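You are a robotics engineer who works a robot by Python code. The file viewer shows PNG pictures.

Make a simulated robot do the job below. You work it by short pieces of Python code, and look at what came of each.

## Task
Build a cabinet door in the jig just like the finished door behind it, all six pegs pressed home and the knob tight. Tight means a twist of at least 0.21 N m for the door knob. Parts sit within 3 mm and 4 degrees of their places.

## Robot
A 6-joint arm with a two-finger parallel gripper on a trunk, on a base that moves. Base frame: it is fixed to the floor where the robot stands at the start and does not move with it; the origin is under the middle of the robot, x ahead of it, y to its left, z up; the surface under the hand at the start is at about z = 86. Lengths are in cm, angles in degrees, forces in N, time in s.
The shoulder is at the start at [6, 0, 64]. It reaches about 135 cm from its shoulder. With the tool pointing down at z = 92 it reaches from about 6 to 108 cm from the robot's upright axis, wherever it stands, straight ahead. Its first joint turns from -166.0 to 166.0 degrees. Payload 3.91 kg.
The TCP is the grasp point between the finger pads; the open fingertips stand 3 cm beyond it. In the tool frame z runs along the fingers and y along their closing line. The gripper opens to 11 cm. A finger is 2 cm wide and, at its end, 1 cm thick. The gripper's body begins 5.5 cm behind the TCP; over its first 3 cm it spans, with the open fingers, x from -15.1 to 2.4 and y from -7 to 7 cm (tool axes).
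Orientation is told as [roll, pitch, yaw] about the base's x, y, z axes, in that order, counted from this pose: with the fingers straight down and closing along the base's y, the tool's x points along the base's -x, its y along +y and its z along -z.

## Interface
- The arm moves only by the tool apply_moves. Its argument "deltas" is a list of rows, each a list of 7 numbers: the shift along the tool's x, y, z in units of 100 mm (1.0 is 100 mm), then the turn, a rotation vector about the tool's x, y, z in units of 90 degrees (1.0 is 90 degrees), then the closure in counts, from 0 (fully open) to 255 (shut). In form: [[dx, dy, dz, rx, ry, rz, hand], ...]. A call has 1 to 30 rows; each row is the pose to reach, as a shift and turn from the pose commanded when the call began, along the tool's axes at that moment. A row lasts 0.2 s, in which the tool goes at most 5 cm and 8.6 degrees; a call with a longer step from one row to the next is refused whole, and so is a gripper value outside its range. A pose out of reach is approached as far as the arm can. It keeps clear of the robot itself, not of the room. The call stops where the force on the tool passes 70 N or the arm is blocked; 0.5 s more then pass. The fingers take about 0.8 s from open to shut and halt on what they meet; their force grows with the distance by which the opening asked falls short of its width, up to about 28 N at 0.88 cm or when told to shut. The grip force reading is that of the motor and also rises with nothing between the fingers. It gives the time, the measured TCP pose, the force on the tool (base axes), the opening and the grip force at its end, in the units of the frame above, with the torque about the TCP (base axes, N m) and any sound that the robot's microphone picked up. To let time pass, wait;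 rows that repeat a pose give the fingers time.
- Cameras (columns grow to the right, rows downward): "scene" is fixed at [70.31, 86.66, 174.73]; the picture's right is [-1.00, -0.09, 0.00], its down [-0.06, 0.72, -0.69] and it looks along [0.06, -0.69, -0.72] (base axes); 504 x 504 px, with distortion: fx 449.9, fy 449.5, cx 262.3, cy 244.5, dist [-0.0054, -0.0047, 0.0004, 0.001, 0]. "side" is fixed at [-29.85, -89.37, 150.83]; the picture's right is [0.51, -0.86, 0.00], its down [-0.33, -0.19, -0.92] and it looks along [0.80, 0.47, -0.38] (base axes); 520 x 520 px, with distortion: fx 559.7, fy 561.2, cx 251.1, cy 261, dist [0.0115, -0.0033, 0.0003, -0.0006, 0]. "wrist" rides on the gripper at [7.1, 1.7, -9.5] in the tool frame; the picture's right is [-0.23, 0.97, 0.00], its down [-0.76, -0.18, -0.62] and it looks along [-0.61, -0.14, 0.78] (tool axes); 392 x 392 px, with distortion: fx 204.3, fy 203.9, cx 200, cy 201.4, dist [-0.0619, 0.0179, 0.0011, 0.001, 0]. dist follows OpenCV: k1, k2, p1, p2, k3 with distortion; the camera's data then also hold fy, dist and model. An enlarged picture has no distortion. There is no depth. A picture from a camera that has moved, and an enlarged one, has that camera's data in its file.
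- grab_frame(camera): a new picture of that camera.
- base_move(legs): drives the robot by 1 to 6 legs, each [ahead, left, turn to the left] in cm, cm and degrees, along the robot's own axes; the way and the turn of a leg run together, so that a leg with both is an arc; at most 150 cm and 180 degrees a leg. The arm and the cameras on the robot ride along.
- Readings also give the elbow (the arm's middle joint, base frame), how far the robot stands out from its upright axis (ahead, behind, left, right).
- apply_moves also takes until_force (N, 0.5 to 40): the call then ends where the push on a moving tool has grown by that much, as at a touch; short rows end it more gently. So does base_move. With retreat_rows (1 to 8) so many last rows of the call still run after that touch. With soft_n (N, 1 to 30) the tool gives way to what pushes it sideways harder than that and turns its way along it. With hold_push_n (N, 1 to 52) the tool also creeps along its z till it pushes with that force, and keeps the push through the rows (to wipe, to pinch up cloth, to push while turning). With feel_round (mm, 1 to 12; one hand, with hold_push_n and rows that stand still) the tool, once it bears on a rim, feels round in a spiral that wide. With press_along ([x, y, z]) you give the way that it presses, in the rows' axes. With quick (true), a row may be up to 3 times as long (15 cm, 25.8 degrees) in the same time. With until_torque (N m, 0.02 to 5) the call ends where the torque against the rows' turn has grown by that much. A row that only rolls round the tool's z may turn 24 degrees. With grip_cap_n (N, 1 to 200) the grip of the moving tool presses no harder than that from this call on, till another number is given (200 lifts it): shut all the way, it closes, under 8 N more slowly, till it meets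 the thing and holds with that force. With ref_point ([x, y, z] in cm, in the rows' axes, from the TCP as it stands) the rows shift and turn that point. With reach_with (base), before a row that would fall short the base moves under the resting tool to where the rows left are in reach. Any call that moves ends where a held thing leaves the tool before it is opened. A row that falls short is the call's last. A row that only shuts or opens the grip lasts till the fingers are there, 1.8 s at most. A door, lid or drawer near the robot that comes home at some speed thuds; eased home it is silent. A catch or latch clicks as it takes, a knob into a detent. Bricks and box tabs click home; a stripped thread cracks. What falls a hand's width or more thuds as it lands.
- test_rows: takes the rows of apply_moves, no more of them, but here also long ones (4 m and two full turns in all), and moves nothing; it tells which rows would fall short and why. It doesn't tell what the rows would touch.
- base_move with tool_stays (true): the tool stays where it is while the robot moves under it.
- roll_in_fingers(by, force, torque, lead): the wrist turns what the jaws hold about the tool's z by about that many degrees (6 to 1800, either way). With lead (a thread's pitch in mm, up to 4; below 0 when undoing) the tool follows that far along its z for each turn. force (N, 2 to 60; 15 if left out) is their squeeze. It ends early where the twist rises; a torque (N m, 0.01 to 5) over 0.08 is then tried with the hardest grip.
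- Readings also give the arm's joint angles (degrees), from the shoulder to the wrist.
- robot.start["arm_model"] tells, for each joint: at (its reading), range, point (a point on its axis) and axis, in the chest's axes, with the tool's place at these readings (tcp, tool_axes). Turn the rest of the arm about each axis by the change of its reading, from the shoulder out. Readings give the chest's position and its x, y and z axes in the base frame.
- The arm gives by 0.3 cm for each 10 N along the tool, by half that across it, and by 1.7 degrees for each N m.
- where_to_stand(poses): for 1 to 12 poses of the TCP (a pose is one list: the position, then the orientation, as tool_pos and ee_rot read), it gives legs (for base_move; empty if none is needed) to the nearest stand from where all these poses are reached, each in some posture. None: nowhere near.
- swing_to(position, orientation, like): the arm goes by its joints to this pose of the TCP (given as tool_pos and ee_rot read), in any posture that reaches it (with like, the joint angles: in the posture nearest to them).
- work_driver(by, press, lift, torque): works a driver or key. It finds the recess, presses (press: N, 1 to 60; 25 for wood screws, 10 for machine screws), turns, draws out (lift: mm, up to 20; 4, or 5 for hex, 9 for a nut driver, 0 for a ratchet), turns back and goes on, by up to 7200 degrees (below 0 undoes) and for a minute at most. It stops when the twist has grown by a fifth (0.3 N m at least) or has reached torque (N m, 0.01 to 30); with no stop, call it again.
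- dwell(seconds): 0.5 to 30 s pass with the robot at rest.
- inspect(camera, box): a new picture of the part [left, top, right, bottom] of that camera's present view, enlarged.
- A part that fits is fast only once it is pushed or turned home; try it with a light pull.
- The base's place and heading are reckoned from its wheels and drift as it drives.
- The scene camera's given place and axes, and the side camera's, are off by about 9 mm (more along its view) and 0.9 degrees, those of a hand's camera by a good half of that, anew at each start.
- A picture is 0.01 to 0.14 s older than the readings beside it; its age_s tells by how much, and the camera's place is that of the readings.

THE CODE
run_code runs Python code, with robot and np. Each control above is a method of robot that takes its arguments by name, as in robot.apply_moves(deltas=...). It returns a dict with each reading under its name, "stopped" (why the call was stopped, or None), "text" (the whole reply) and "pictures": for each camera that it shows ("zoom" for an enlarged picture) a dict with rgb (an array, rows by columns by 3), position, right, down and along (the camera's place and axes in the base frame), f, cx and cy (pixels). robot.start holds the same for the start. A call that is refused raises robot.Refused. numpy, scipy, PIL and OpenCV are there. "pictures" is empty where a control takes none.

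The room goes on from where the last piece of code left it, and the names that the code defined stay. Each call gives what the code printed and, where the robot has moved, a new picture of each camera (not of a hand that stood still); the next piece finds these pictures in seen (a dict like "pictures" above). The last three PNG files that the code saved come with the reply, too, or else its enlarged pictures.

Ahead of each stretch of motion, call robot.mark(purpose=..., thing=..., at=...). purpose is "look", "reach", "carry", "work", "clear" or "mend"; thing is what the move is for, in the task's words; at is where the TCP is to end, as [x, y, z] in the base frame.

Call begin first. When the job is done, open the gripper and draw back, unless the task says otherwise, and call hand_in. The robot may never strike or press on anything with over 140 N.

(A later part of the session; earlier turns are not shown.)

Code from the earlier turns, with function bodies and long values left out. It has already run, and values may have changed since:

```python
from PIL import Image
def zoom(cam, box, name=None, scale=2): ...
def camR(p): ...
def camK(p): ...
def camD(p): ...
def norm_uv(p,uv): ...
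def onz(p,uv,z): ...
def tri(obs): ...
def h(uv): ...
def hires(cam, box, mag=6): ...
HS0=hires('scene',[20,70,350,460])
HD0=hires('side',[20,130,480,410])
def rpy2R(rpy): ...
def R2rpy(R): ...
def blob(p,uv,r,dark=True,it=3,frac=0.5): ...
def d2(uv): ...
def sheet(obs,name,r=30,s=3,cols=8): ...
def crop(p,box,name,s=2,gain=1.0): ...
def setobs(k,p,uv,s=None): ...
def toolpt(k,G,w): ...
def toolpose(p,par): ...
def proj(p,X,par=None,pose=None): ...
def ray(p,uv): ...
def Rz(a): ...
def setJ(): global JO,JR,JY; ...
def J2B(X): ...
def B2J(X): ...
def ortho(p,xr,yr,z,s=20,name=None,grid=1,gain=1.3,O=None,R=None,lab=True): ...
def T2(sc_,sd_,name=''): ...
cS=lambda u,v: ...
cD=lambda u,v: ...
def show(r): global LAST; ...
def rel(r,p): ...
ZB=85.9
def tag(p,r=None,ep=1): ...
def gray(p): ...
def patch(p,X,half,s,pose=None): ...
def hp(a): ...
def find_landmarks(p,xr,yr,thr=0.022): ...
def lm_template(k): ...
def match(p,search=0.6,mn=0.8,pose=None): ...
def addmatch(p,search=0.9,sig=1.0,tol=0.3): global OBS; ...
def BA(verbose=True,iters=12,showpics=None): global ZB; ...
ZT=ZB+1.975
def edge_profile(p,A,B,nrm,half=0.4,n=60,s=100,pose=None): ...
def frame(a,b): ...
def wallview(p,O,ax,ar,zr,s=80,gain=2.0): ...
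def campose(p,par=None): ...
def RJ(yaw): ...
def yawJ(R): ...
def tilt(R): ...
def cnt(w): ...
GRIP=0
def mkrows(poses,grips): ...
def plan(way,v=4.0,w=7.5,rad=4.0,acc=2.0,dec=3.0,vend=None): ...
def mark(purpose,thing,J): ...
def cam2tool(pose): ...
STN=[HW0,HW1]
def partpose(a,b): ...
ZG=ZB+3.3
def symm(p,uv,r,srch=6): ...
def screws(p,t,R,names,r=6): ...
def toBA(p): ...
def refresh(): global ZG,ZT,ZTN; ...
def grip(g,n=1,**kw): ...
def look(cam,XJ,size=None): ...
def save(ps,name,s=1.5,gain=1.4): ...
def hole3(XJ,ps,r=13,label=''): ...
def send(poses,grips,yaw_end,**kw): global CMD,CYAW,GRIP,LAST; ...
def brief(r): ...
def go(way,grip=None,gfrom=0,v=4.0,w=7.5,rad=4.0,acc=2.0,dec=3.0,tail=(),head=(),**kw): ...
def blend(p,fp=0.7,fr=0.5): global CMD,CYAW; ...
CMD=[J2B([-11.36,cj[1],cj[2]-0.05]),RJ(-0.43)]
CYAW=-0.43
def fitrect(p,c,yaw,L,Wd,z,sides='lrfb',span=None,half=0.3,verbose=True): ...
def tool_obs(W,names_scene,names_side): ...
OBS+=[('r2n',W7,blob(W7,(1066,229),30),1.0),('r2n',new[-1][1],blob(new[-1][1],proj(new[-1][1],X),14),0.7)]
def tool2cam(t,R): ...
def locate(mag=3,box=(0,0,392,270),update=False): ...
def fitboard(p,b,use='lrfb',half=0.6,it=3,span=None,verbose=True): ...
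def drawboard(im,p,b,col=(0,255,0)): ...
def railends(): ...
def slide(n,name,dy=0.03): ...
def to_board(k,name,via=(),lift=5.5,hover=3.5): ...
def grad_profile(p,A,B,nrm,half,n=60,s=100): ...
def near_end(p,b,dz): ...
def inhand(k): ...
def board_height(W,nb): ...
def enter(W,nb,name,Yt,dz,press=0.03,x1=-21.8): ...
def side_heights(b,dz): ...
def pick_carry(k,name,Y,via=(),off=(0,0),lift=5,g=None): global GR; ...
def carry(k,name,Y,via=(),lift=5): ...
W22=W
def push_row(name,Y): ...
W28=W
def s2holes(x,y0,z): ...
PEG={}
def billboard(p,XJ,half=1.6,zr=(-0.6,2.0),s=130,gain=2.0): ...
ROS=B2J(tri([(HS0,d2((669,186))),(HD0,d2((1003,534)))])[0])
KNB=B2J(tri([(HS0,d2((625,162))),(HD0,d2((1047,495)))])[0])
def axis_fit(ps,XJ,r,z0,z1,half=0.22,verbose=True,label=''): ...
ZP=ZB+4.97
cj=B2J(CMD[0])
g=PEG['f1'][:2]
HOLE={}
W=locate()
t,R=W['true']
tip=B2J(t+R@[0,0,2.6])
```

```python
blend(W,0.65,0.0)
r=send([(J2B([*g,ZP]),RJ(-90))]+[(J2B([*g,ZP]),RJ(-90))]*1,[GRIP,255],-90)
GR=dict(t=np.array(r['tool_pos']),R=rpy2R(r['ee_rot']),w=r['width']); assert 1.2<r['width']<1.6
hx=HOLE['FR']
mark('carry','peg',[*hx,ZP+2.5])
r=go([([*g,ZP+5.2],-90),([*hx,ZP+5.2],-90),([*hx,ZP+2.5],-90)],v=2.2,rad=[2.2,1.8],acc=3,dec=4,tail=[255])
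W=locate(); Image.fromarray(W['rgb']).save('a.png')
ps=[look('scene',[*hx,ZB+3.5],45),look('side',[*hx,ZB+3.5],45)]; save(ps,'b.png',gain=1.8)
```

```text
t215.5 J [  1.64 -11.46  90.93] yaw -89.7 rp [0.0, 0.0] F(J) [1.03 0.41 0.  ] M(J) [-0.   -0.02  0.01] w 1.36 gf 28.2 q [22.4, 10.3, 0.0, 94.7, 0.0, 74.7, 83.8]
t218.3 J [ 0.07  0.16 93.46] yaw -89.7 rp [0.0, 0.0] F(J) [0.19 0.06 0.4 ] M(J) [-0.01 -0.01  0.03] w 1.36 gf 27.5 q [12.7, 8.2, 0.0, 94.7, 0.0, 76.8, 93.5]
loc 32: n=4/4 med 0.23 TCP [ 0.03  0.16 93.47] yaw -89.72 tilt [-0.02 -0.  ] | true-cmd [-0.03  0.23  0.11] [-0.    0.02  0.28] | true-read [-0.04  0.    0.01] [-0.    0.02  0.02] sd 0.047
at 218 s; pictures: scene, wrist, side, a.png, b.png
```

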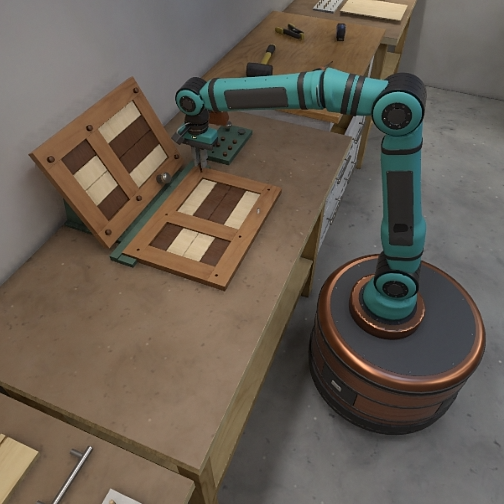

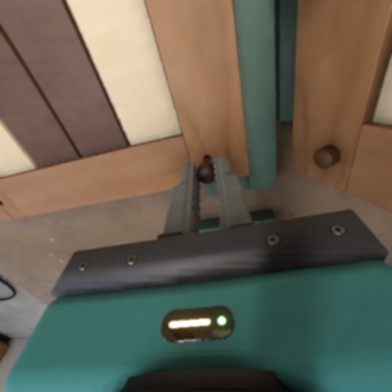

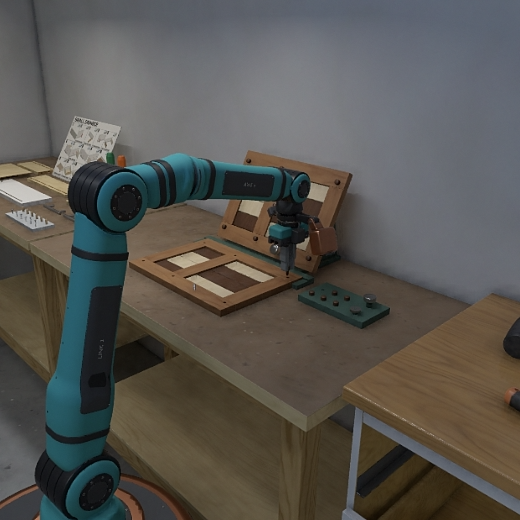

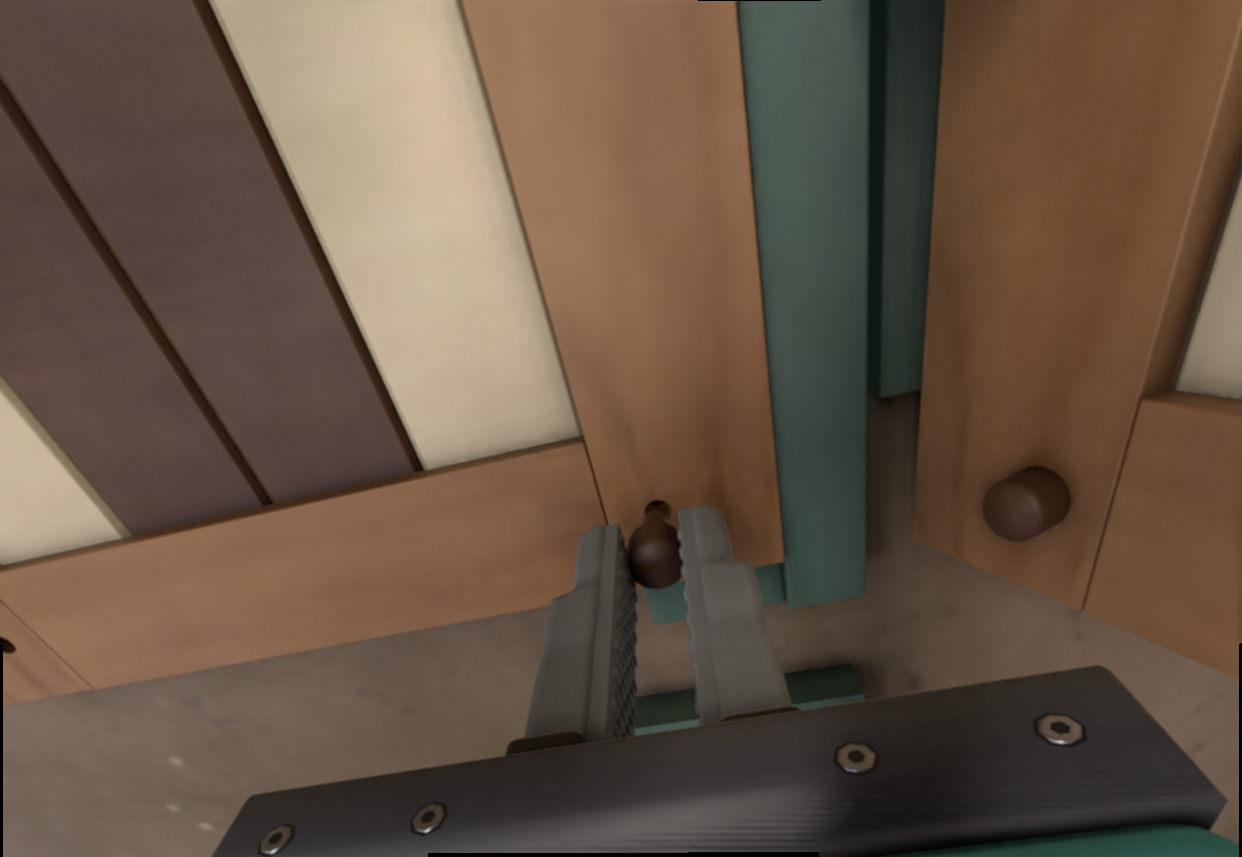

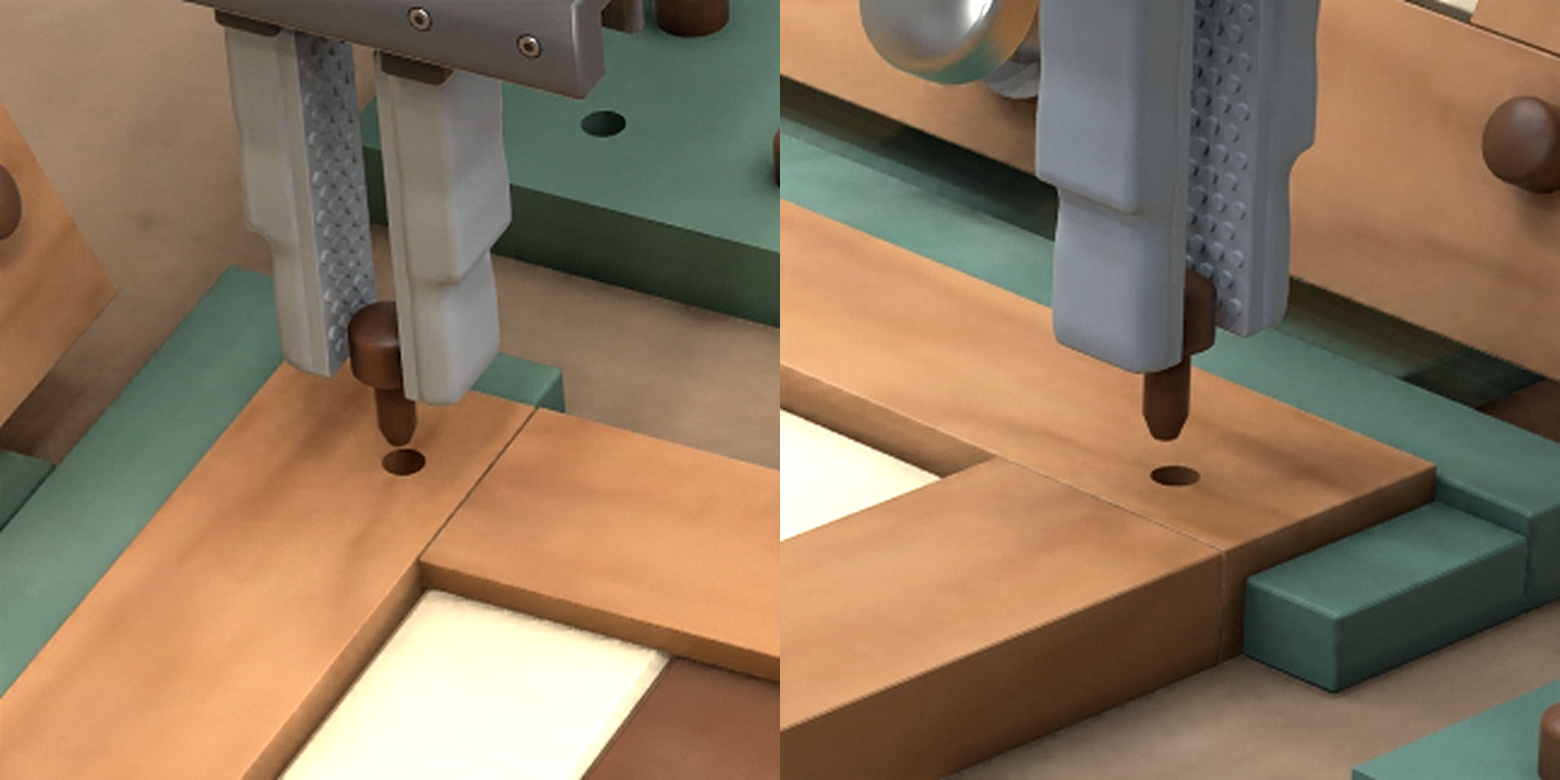

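```python
def peg_measure(W,hx,ps=None):
    t,R=W['true']; tj=B2J(t+R@[0,0,4]); 
    if ps is None: ps=[look(c,[*hx,ZB+3.5],70) for c in ('scene','side')]
    zu=t[2]-(GR['t'][2]-ZB-1.8)    # underside of the head
    X=axis_fit(ps,tj,0.35,zu-1.15,zu-0.8,label='shank')
    print('hand',tj[:2],'shank-hole',X-hx,'underside over stile %.2f'%(zu-ZT))
    Image.fromarray(np.hstack([billboard(p,[*X,ZT],1.3,(-0.6,3.6),150,1.8) for p in ps])).save('b.png')
    return X,zu
X,zu=peg_measure(W,hx)
```

```text
shank [0.01 0.13] dia,contrast [(np.float64(0.71), np.float64(7.9)), (np.float64(0.73), np.float64(13.1))] res [ 0. -0.]
hand [0.02 0.16] shank-hole [-0.04  0.2 ] underside over stile 2.34
at 218 s; pictures: b.png
```

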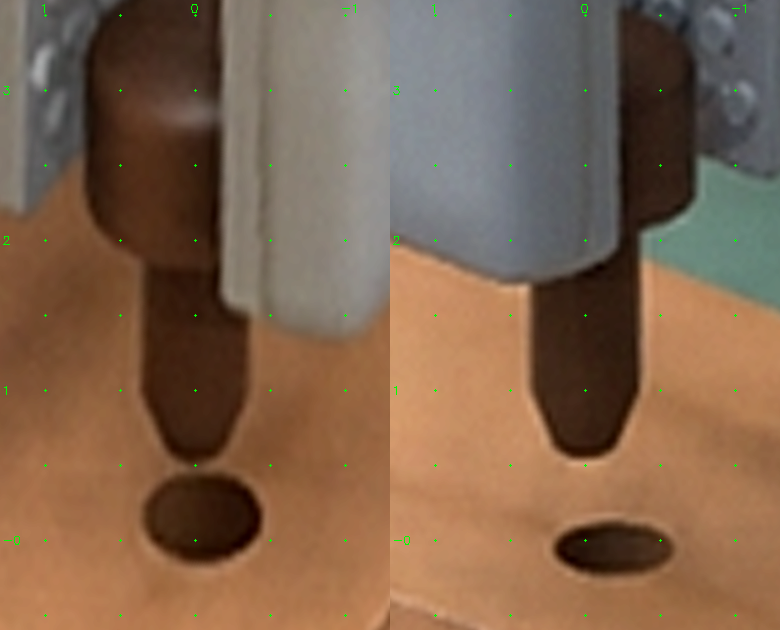

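```python
cj=B2J(CMD[0])
mark('carry','peg',[*hx,ZP+2.0])
r=go([([cj[0]+0.03,cj[1]-0.14,cj[2]-0.45],-90)],v=0.25,acc=1,dec=1)
W=locate(); X,zu=peg_measure(W,hx)
```

```text
t219.1 J [ 0.14 -0.11 92.91] yaw -89.7 rp [0.0, 0.0] F(J) [0.67 0.2  0.3 ] M(J) [ 0.04 -0.01  0.01] w 1.36 gf 28.6 q [12.8, 8.3, 0.0, 95.0, 0.0, 76.5, 93.3]
loc 33: n=4/4 med 0.32 TCP [ 0.04 -0.06 93.  ] yaw -89.78 tilt [-0.14 -0.02] | true-cmd [-0.04  0.15  0.09] [-0.02  0.14  0.22] | true-read [-0.1   0.05  0.09] [-0.02  0.14 -0.04] sd 0.047
shank [ 0.06 -0.03] dia,contrast [(np.float64(0.72), np.float64(7.0)), (np.float64(0.73), np.float64(13.6))] res [0. 0.]
hand [ 0.03 -0.06] shank-hole [0.01 0.04] underside over stile 1.87
at 219 s; pictures: scene, wrist, side, b.png
```

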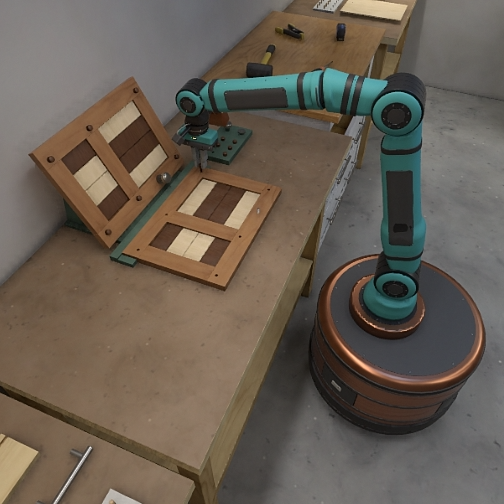

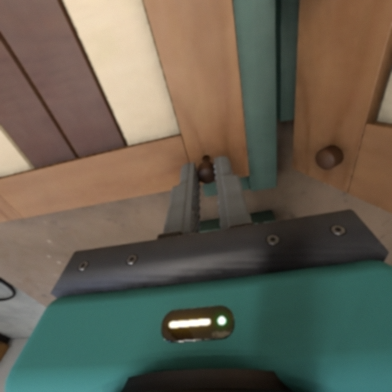

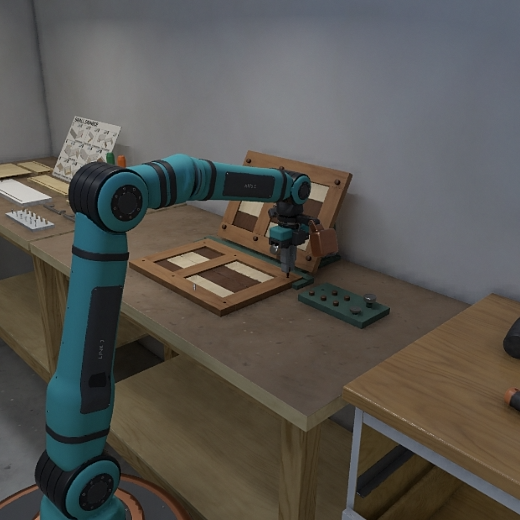

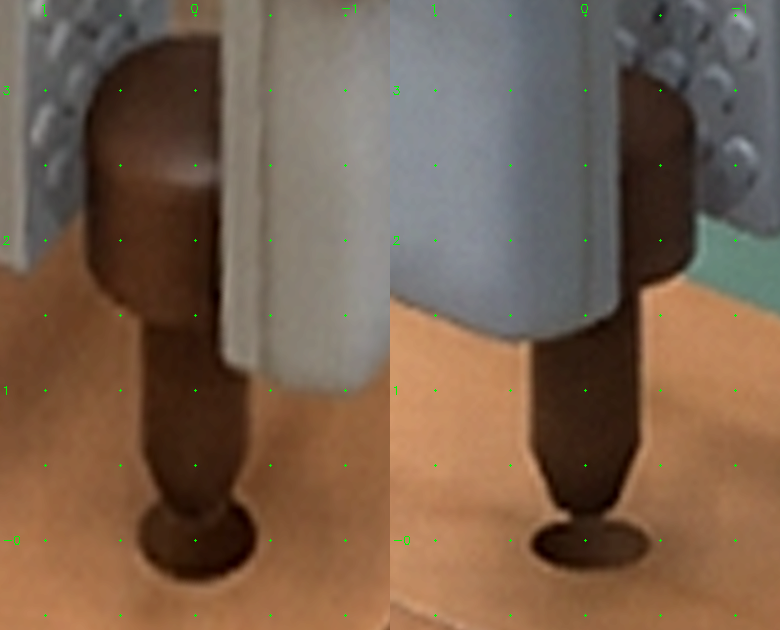

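```python
cj=B2J(CMD[0])
mark('work','peg',[*hx,cj[2]-1.92])
r=go([([cj[0],cj[1]+0.02,cj[2]-1.92-0.95],-90)],v=0.3,acc=1,dec=2,until_force=25)
def peg_look(hx,name='b.png',s=150):
    ps=[look(c,[*hx,ZB+3],70) for c in ('scene','side')]
    ims=[billboard(p,[*hx,ZT],1.5,(-1.0,2.5),s,1.8) for p in ps]
    Image.fromarray(np.hstack(ims)).save(name); return ps
ps=peg_look(hx); print('sunk by reading',W['true'][0][2]-r['tool_pos'][2])
```

```text
t221.6 J [ 0.18 -0.07 91.02] yaw -89.7 rp [0.1, 0.0] F(J) [-0.47  1.22 22.6 ] M(J) [ 0.04  0.12 -0.03] w 1.36 gf 27.8 q [12.9, 8.8, 0.0, 96.7, 0.0, 74.3, 93.3]
   > heard: snap
sunk by reading 1.9833991107569489
at 222 s; pictures: scene, wrist, side, b.png
```

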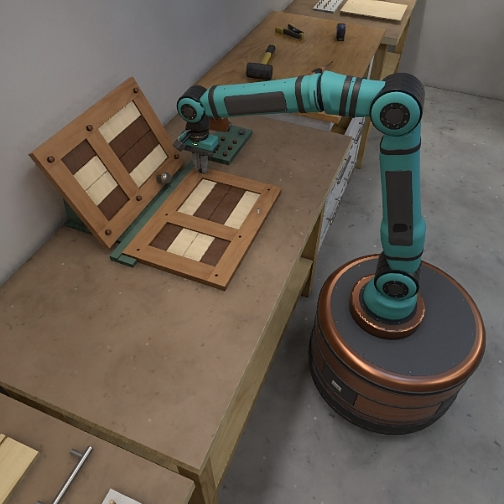

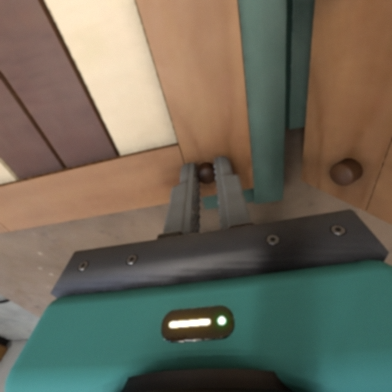

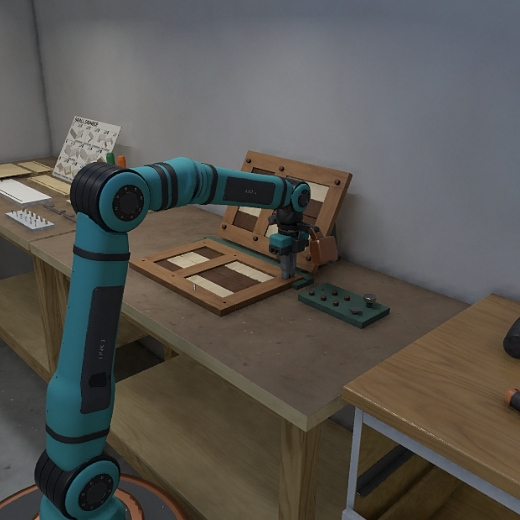

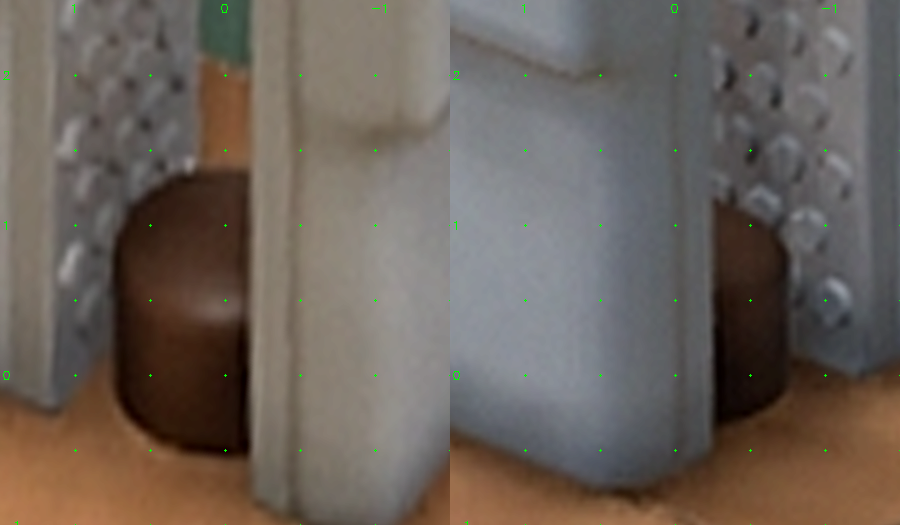

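```python
def pull_check(hx,zhome,d=0.2):
    cj=B2J(CMD[0])
    mark('work','peg',[*hx,zhome+d])
    return go([([cj[0],cj[1],zhome+d],CYAW)],v=0.4,acc=1,dec=1.5,tail=[255,255])
zhome=B2J(W['cmd'][0])[2]+0.09-1.92; print(zhome,B2J(CMD[0]))
r=pull_check(hx,zhome,0.15)
ps=peg_look(hx)
```

```text
91.08678736328591 [ 0.08 -0.19 90.05]
t223.1 J [ 0.18 -0.08 91.07] yaw -89.7 rp [0.0, 0.1] F(J) [-1.25  1.4  -2.4 ] M(J) [0.1  0.03 0.03] w 1.36 gf 27.9 q [13.0, 8.7, 0.0, 96.7, 0.1, 74.5, 93.2]
   > mean force: [-0.13, 2.19, -2.43]
at 223 s; pictures: scene, wrist, side, b.png
```

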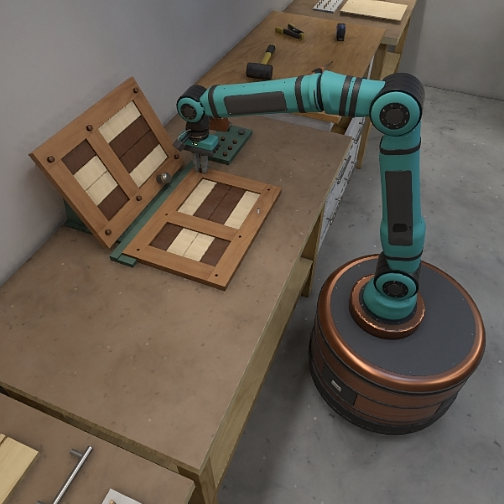

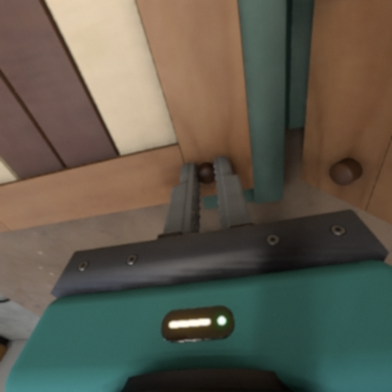

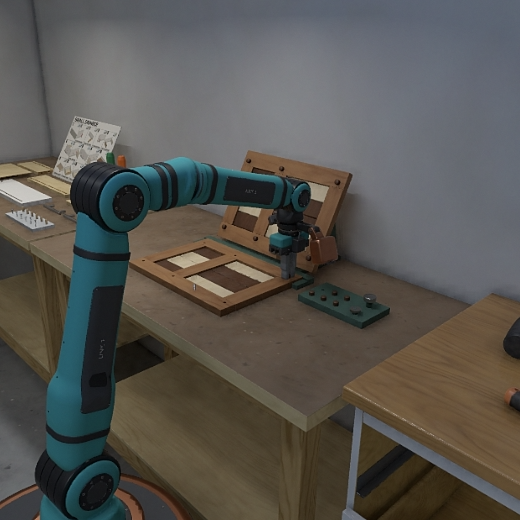

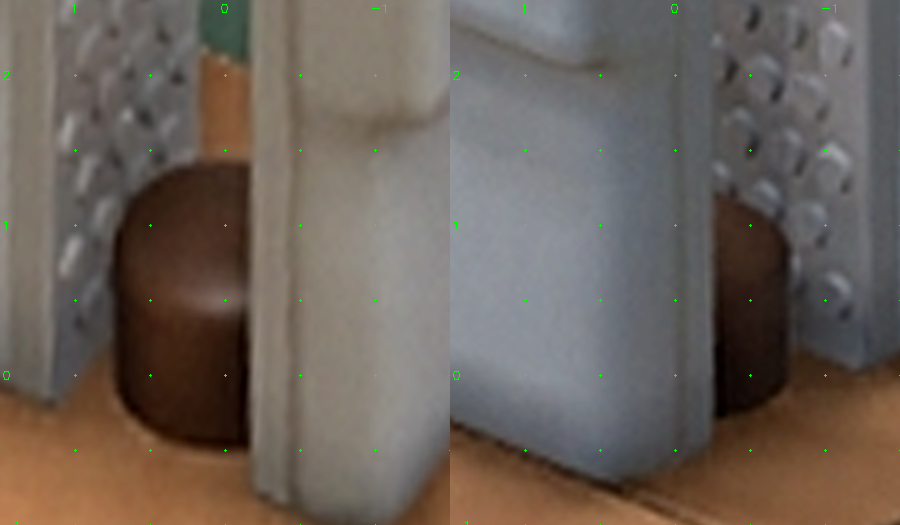

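```python
def to_peg(k,name='peg',via=()):
    g=PEG[k][:2]; cj=B2J(CMD[0])
    mark('clear',name,[cj[0],cj[1],ZP+4.5])
    grip(cnt(2.8))
    mark('reach','peg',[*g,ZP])
    go([([cj[0],cj[1],ZP+4.8],-90),*via,([*g,ZP+4.8],-90),([*g,ZP+1.3],-90)],v=4.0,rad=2.2,acc=3,dec=4)
    W=locate(); t,R=W['true']
    X=axis_fit([W],g,0.74,ZB+1.95,ZB+2.55,half=0.35,label='peg in wrist view'); print('peg seen-known',X-g)
    Image.fromarray(W['rgb'][300:800,400:900]).save('a.png')
    return W,X
def peg_carry(k,hk,W,X,via=()):
    global GR
    g=PEG[k][:2]; t,R=W['true']; tip=B2J(t+R@[0,0,4]); cj=B2J(CMD[0])
    e=0.6*(tip[:2]-X); tg=cj[:2]-e; print('hand-peg',tip[:2]-X)
    assert np.abs(tip[:2]-X).max()<0.4
    r=go([([*tg,ZP+0.7],-90),([*tg,ZP-0.03],-90)],v=0.55,rad=0.25,acc=1,dec=1.5,tail=[255])
    GR=dict(t=np.array(r['tool_pos']),R=rpy2R(r['ee_rot']),w=r['width']); assert 1.2<r['width']<1.6
    hx=HOLE[hk]
    mark('carry','peg',[*hx,ZP+2.3])
    r=go([([*tg,ZP+5.4],-90),*via,([*hx,ZP+5.4],-90),([*hx,ZP+2.3],-90)],v=3.6,rad=[2.4]+[3]*len(via)+[2.0],acc=4,dec=5)
    W=locate(); X,zu=peg_measure(W,hx)
    return W,X,zu
W,X=to_peg('f2')
W,X,zu=peg_carry('f2','FM',W,X)
```

```text
t223.8 J [ 0.24 -0.16 91.25] yaw -89.7 rp [-0.1, 0.1] F(J) [ 0.06  0.85 -0.5 ] M(J) [-0.04  0.02  0.  ] w 2.78 gf 0.1 q [13.0, 8.7, 0.0, 96.5, 0.1, 74.7, 93.1]
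   > mean force: [-0.08, 1.28, -1.41]
t226.0 J [  1.43 -15.49  92.18] yaw -89.7 rp [-0.2, 0.2] F(J) [ 0.54 -0.05  0.1 ] M(J) [-0.04 -0.01  0.01] w 2.78 gf 0.0 q [25.7, 10.7, 0.0, 92.9, 0.2, 76.4, 80.5]
loc 34: n=8/9 med 0.25 TCP [  1.52 -15.46  92.25] yaw -89.76 tilt [-0.2   0.18] | true-cmd [-0.01  0.01  0.09] [0.18 0.2  0.24] | true-read [0.09 0.03 0.07] [-0.02  0.   -0.02] sd 0.026
peg in wrist view [  1.61 -15.49] dia,contrast [(np.float64(1.64), np.float64(2.3))] res [0.]
peg seen-known [ 0.09 -0.02]
hand-peg [-0.11  0.04]
t227.6 J [  1.66 -15.44  90.88] yaw -89.7 rp [-0.3, 0.2] F(J) [-3.73 -0.8   0.4 ] M(J) [0.05 0.1  0.03] w 1.38 gf 28.2 q [25.6, 11.0, 0.0, 93.9, 0.2, 75.2, 80.5]
t232.1 J [ 0.04 21.83 93.06] yaw -89.9 rp [0.0, -0.2] F(J) [-0.04  1.55 -0.1 ] M(J) [ 0.02 -0.03 -0.01] w 1.38 gf 28.5 q [-4.7, 12.9, 0.0, 89.0, -0.1, 78.0, 111.0]
loc 35: n=0/0 med 0.00 TCP [ 0.04 21.83 93.06] yaw -89.94 tilt [ 0.  -0.2] | true-cmd [-0.01 -0.06 -0.11] [-0.2  -0.    0.06] | true-read [0. 0. 0.] [0. 0. 0.] sd 0.08
shank [ 0.05 21.76] dia,contrast [(np.float64(0.65), np.float64(1.8)), (np.float64(0.74), np.float64(14.7))] res [0. 0.]
hand [ 0.04 21.82] shank-hole [ 0.   -0.13] underside over stile 1.98
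at 232 s; pictures: scene, wrist, side, a.png, b.png
```

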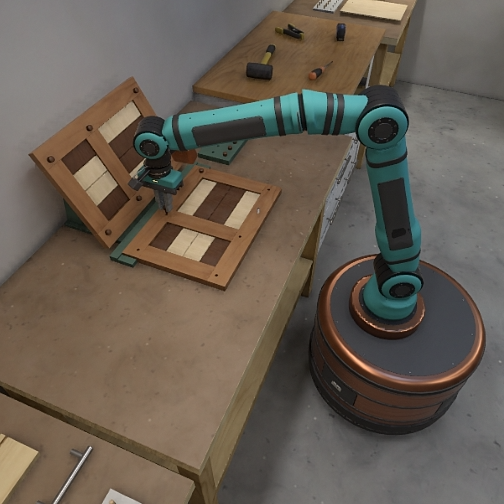

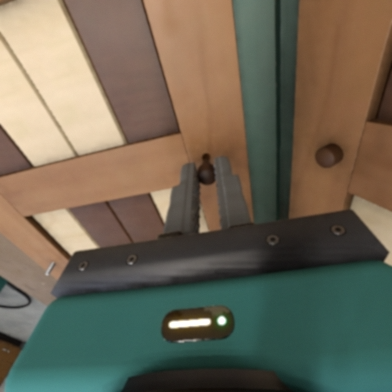

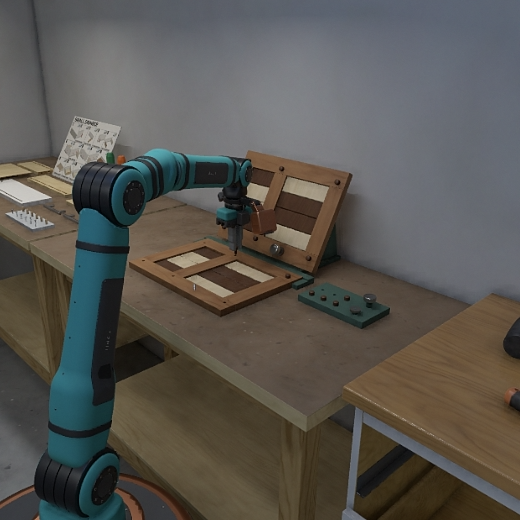

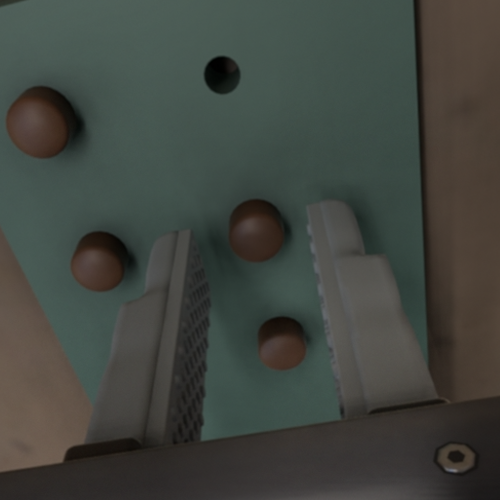

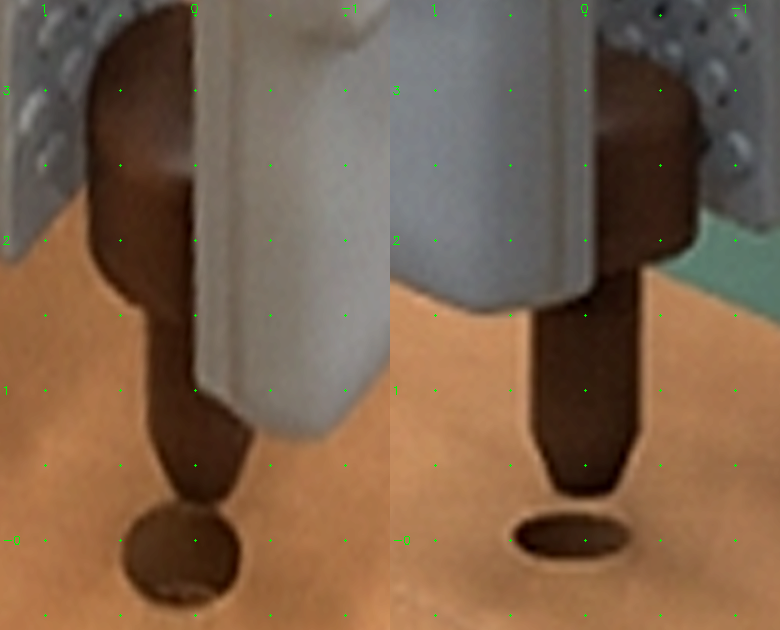

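```python
def tip_fit(ps,X,ztip,label='tip'):
    X=np.array(X[:2],float)
    for it in range(3):
        A=[];b=[];info=[]
        for p in ps:
            o=B2J(campose(p)[0]); d=X-o[:2]; d/=np.linalg.norm(d); n=np.array([-d[1],d[0]]); nb_=JR@[n[0],n[1],0]
            e=[edge_profile(p,J2B([*(X+s*0.24*n),ztip+0.08]),J2B([*(X+s*0.31*n),ztip+0.28]),nb_,0.18 if it==0 else 0.1,n=12) for s in (1,-1)]
            A.append(n); b.append((e[0][0]+e[1][0])/2); info.append((round(float(0.55+e[0][0]-e[1][0]),2),round(float(min(e[0][1],e[1][1])),1)))
        X=X+np.linalg.lstsq(np.array(A),np.array(b),rcond=None)[0]
    print(label,X,info); return X
def tip_height(p,X,z0):
    o=B2J(campose(p)[0]); d=X-o[:2]; D=np.linalg.norm(d); d/=D; n=np.array([-d[1],d[0]]); f=X-0.2*d
    oo,g=grad_profile(p,J2B([*(f+0.07*n),z0]),J2B([*(f-0.07*n),z0]),[0,0,1.],0.2,n=8); return z0+oo[g.argmax()]
def peg_measure(W,hx):
    t,R=W['true']; tj=B2J(t+R@[0,0,4])
    ps=[look(c,[*hx,ZB+3.5],70) for c in ('scene','side')]
    zt=t[2]-(GR['t'][2]-ZB-1.8)-1.68
    X=tip_fit(ps,tj,zt); z2=tip_height(ps[1],X,zt); X=tip_fit(ps,X,z2)
    print('hand',tj[:2],'tip-hole',X-hx,'tip over stile %.2f (by readings %.2f)'%(z2-ZT,zt-ZT))
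    Image.fromarray(np.hstack([billboard(p,[*X,ZT],1.3,(-0.6,3.0),130,1.8) for p in ps])).save('b.png')
    return X,z2+1.68
X,zu=peg_measure(W,HOLE['FM'])
```

```text
tip [ 0.02 21.73] [(0.54, 11.0), (0.51, 16.3)]
tip [ 0.02 21.73] [(0.6, 11.1), (0.57, 17.0)]
hand [ 0.04 21.82] tip-hole [-0.03 -0.17] tip over stile 0.38 (by readings 0.30)
at 232 s; pictures: b.png
```

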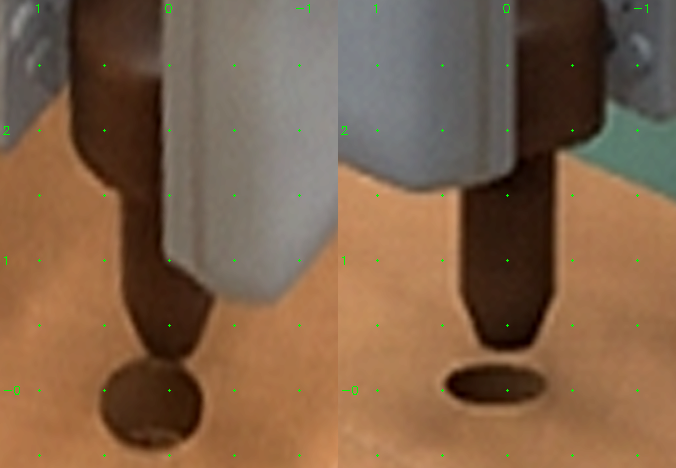

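```python
def press(hk,W,X,zu):
    hx=HOLE[hk]; cj=B2J(CMD[0]); tg=cj[:2]-0.9*(X-hx); zt=B2J(W['true'][0])[2]
    zh=0.5*(zt+cj[2])-(zu-ZT)
    mark('work','peg',[*hx,zh])
    r=go([([*tg,cj[2]-0.12],-90),([*tg,zh-1.0],-90)],v=0.3,rad=0.05,acc=2.5,dec=2,until_force=26)
    snap='snap' in r['text']; print('snap',snap,'z-zhome',r['tool_pos'][2]-zh)
    if snap: r=pull_check(hx,0.5*(zh+r['tool_pos'][2]+0.06),0.15)
    peg_look(hx); return snap
press('FM',W,X,zu)
```

```text
t234.9 J [ 0.19 21.94 91.04] yaw -89.8 rp [0.1, -0.1] F(J) [ 0.43  0.65 22.5 ] M(J) [ 0.05  0.07 -0.02] w 1.38 gf 28.4 q [-4.8, 13.4, 0.0, 90.7, -0.1, 75.7, 111.1]
   > heard: snap
snap True z-zhome -0.013393681642952515
t236.4 J [ 0.2  21.96 91.05] yaw -89.9 rp [-0.2, -0.2] F(J) [-0.74 -0.32 -1.8 ] M(J) [ 0.01  0.01 -0.01] w 1.38 gf 27.8 q [-4.8, 13.3, 0.0, 90.7, -0.1, 76.0, 111.2]
   > mean force: [-1.03, -0.91, -1.22]
at 236 s; pictures: scene, wrist, side, b.png
```

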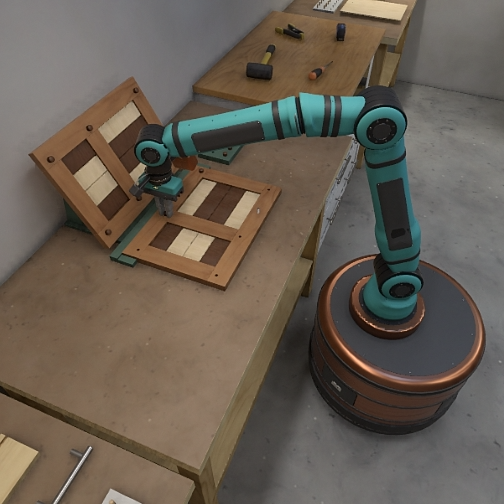

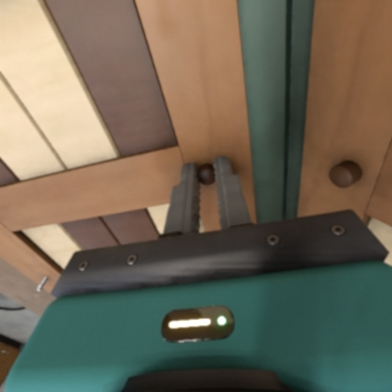

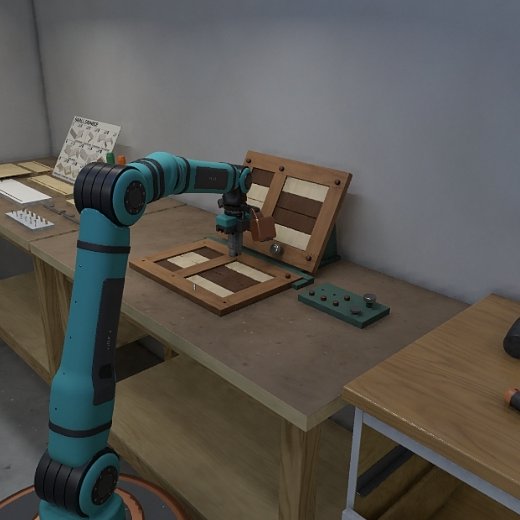

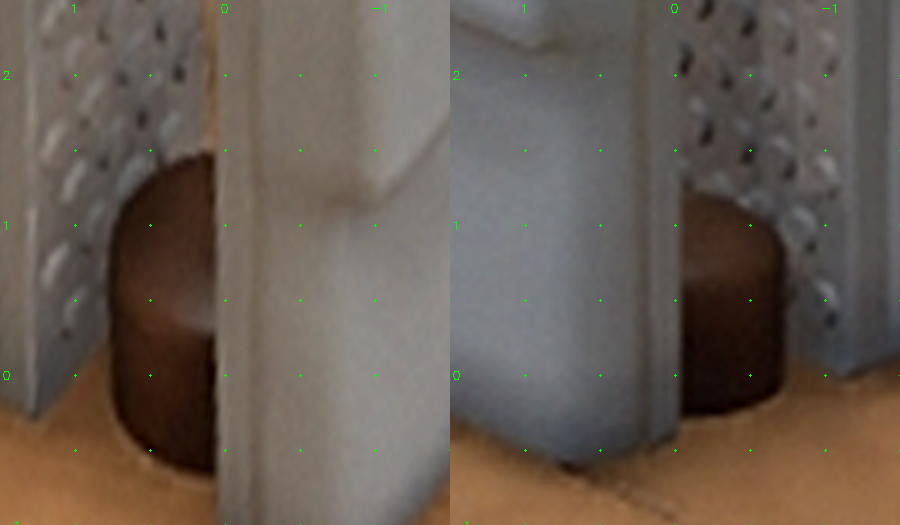

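```python
def rehole(hk):
    a=[look(c,[*HOLE[hk],ZT]) for c in ('scene','side')]
    P=[B2J(onz(p,blob(p,proj(p,J2B([*HOLE[hk],ZT])),11),ZT))[:2] for p in a]; print(hk,'was',HOLE[hk],'now',P)
    if np.linalg.norm(P[0]-P[1])<0.08: HOLE[hk]=(P[0]+P[1])/2
W,X=to_peg('f3'); rehole('FL')
assert np.abs(X-PEG['f3'][:2]).max()<0.25
W,X,zu=peg_carry('f3','FL',W,PEG['f3'][:2])
```

```text
t237.0 J [ 0.12 22.08 91.01] yaw -89.9 rp [-0.2, -0.2] F(J) [ 0.74  0.32 -0.3 ] M(J) [ 0.    0.02 -0.01] w 2.78 gf 0.1 q [-4.9, 13.3, 0.0, 90.6, -0.1, 76.1, 111.2]
   > mean force: [-0.54, -0.21, -0.78]
t241.3 J [  1.65 -19.35  92.05] yaw -89.9 rp [-0.2, -0.1] F(J) [-1.52 -0.14  0.  ] M(J) [-0.04 -0.01  0.  ] w 2.78 gf 0.1 q [28.7, 11.4, 0.0, 91.9, -0.2, 76.6, 77.7]
loc 36: n=9/9 med 0.61 TCP [  1.64 -19.32  92.18] yaw -89.96 tilt [-0.23 -0.12] | true-cmd [0.11 0.15 0.02] [-0.12  0.23  0.04] | true-read [-0.01  0.03  0.13] [-0.02  0.03 -0.02] sd 0.02
peg in wrist view [  1.64 -19.49] dia,contrast [(np.float64(1.63), np.float64(2.1))] res [0.]
peg seen-known [ 0.11 -0.02]
FL was [ 0.04 36.89] now [array([ 0.02, 36.92]), array([ 0.04, 36.9 ])]
hand-peg [0.1  0.14]
t242.9 J [  1.63 -19.66  90.77] yaw -89.9 rp [-0.3, -0.1] F(J) [-0.51 -0.05  0.9 ] M(J) [-0.02 -0.02 -0.02] w 1.35 gf 28.0 q [28.8, 11.6, 0.0, 93.1, -0.1, 75.3, 77.5]
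t248.8 J [-0.03 36.9  93.14] yaw -89.9 rp [-0.2, -0.2] F(J) [ 0.62  0.71 -0.3 ] M(J) [ 0.01 -0.04 -0.01] w 1.35 gf 27.7 q [-14.8, 19.6, 0.0, 79.7, 0.0, 80.7, 121.2]
loc 37: n=1/1 med 0.00 TCP [-0.03 36.9  93.14] yaw -89.94 tilt [-0.2 -0.2] | true-cmd [-0.06 -0.01 -0.03] [-0.2   0.2   0.06] | true-read [0. 0. 0.] [0. 0. 0.] sd 0.08
tip [ 0.19 36.91] [(0.53, 2.7), (0.65, 13.5)]
tip [ 0.14 36.84] [(0.59, 7.5), (0.55, 14.0)]
hand [-0.04 36.88] tip-hole [ 0.11 -0.07] tip over stile 0.36 (by readings 0.49)
at 249 s; pictures: scene, wrist, side, a.png, b.png
```

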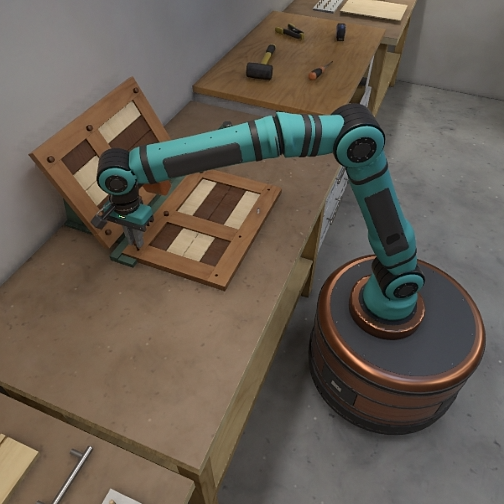

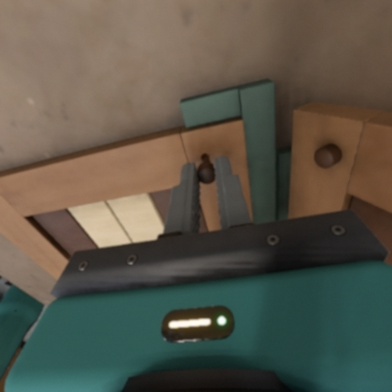

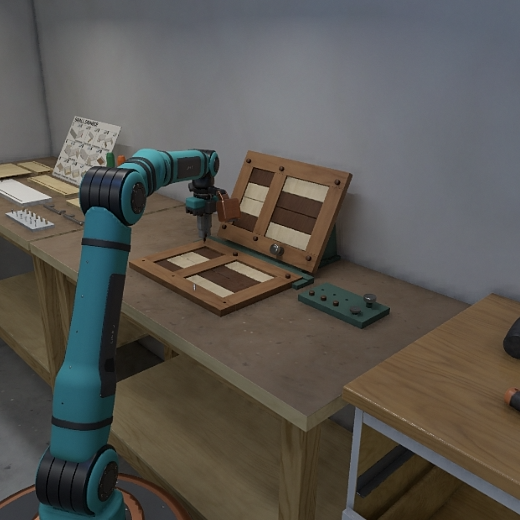

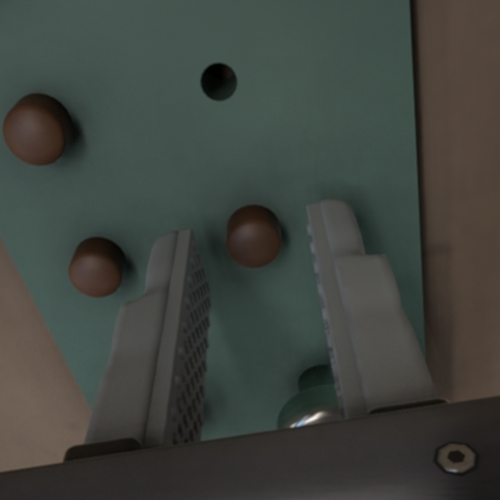

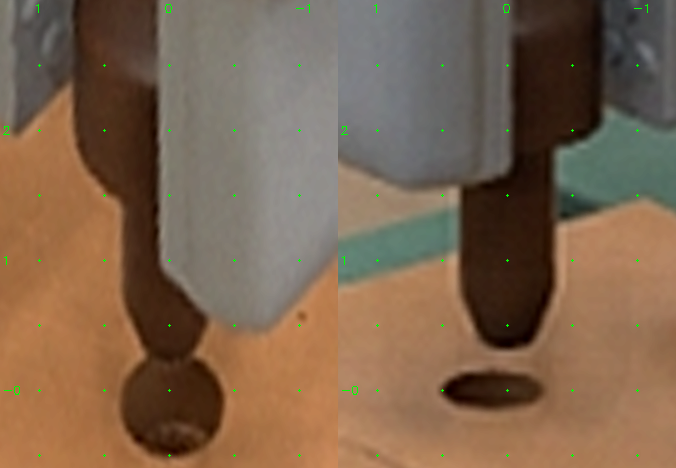

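```python
ok=press('FL',W,X,zu)
Image.open('b.png').save('c.png')
assert ok
W,X=to_peg('n1'); rehole('NL')
assert np.abs(X-PEG['n1'][:2]).max()<0.25
W,X,zu=peg_carry('n1','NL',W,PEG['n1'][:2])
```

```text
t251.7 J [-0.08 36.92 91.  ] yaw -89.8 rp [0.1, 0.0] F(J) [ 6.68  1.05 21.6 ] M(J) [-0.01  0.08  0.01] w 1.35 gf 28.2 q [-15.0, 19.7, 0.0, 81.9, -0.1, 78.2, 121.3]
   > heard: snap
snap True z-zhome -0.11339368164296104
t253.2 J [-0.08 36.78 91.06] yaw -89.8 rp [0.0, 0.0] F(J) [-0.1  -1.07 -1.5 ] M(J) [0.07 0.   0.05] w 1.35 gf 27.7 q [-15.0, 19.6, 0.0, 81.9, 0.0, 78.3, 121.3]
   > mean force: [0.42, -0.7, -1.87]
t253.8 J [ 0.05 36.94 91.17] yaw -89.8 rp [0.0, -0.1] F(J) [ 0.02  0.63 -0.5 ] M(J) [0.03 0.02 0.02] w 2.77 gf 0.1 q [-15.0, 19.6, 0.0, 81.8, -0.1, 78.4, 121.3]
   > mean force: [-0.04, -0.28, -1.05]
t258.7 J [ -2.91 -11.32  92.08] yaw -89.8 rp [-0.1, 0.0] F(J) [ 0.5  -0.27 -0.7 ] M(J) [ 0.02 -0.   -0.02] w 2.77 gf 0.0 q [22.7, 5.9, 0.0, 99.0, 0.0, 75.0, 83.6]
loc 38: n=6/7 med 0.43 TCP [ -2.97 -11.34  92.13] yaw -89.86 tilt [-0.13 -0.01] | true-cmd [ 0.    0.14 -0.04] [-0.01  0.13  0.14] | true-read [-0.05 -0.03  0.05] [-0.01  0.03 -0.03] sd 0.046
peg in wrist view [ -2.89 -11.49] dia,contrast [(np.float64(1.63), np.float64(3.2))] res [-0.]
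peg seen-known [ 0.08 -0.01]
NL was [-22.93  36.91] now [array([-22.99,  36.92]), array([-22.98,  36.91])]
hand-peg [-0.01  0.14]
t260.4 J [ -2.83 -11.47  90.7 ] yaw -89.8 rp [-0.1, 0.0] F(J) [-1.18 -0.25  0.5 ] M(J) [-0.01 -0.    0.  ] w 1.37 gf 27.9 q [22.8, 6.2, 0.0, 100.0, 0.0, 73.7, 83.5]
t266.1 J [-23.12  36.81  93.16] yaw -89.8 rp [-0.1, 0.0] F(J) [ 0.22 -0.04 -0.1 ] M(J) [0.01 0.03 0.01] w 1.37 gf 27.8 q [-26.3, 1.6, 0.0, 103.0, 0.0, 75.3, 132.6]
loc 39: n=9/11 med 0.36 TCP [-23.07  36.86  93.12] yaw -89.90 tilt [-0.08  0.01] | true-cmd [-0.09 -0.06 -0.05] [0.01 0.08 0.1 ] | true-read [ 0.05  0.05 -0.04] [ 0.01 -0.02 -0.07] sd 0.027
tip [-23.02  36.94] [(0.53, 5.5), (0.68, 15.1)]
tip [-23.06  36.87] [(0.63, 4.4), (0.55, 16.6)]
hand [-23.08  36.86] tip-hole [-0.08 -0.04] tip over stile 0.41 (by readings 0.54)
at 266 s; pictures: scene, wrist, side, c.png, a.png, b.png
```

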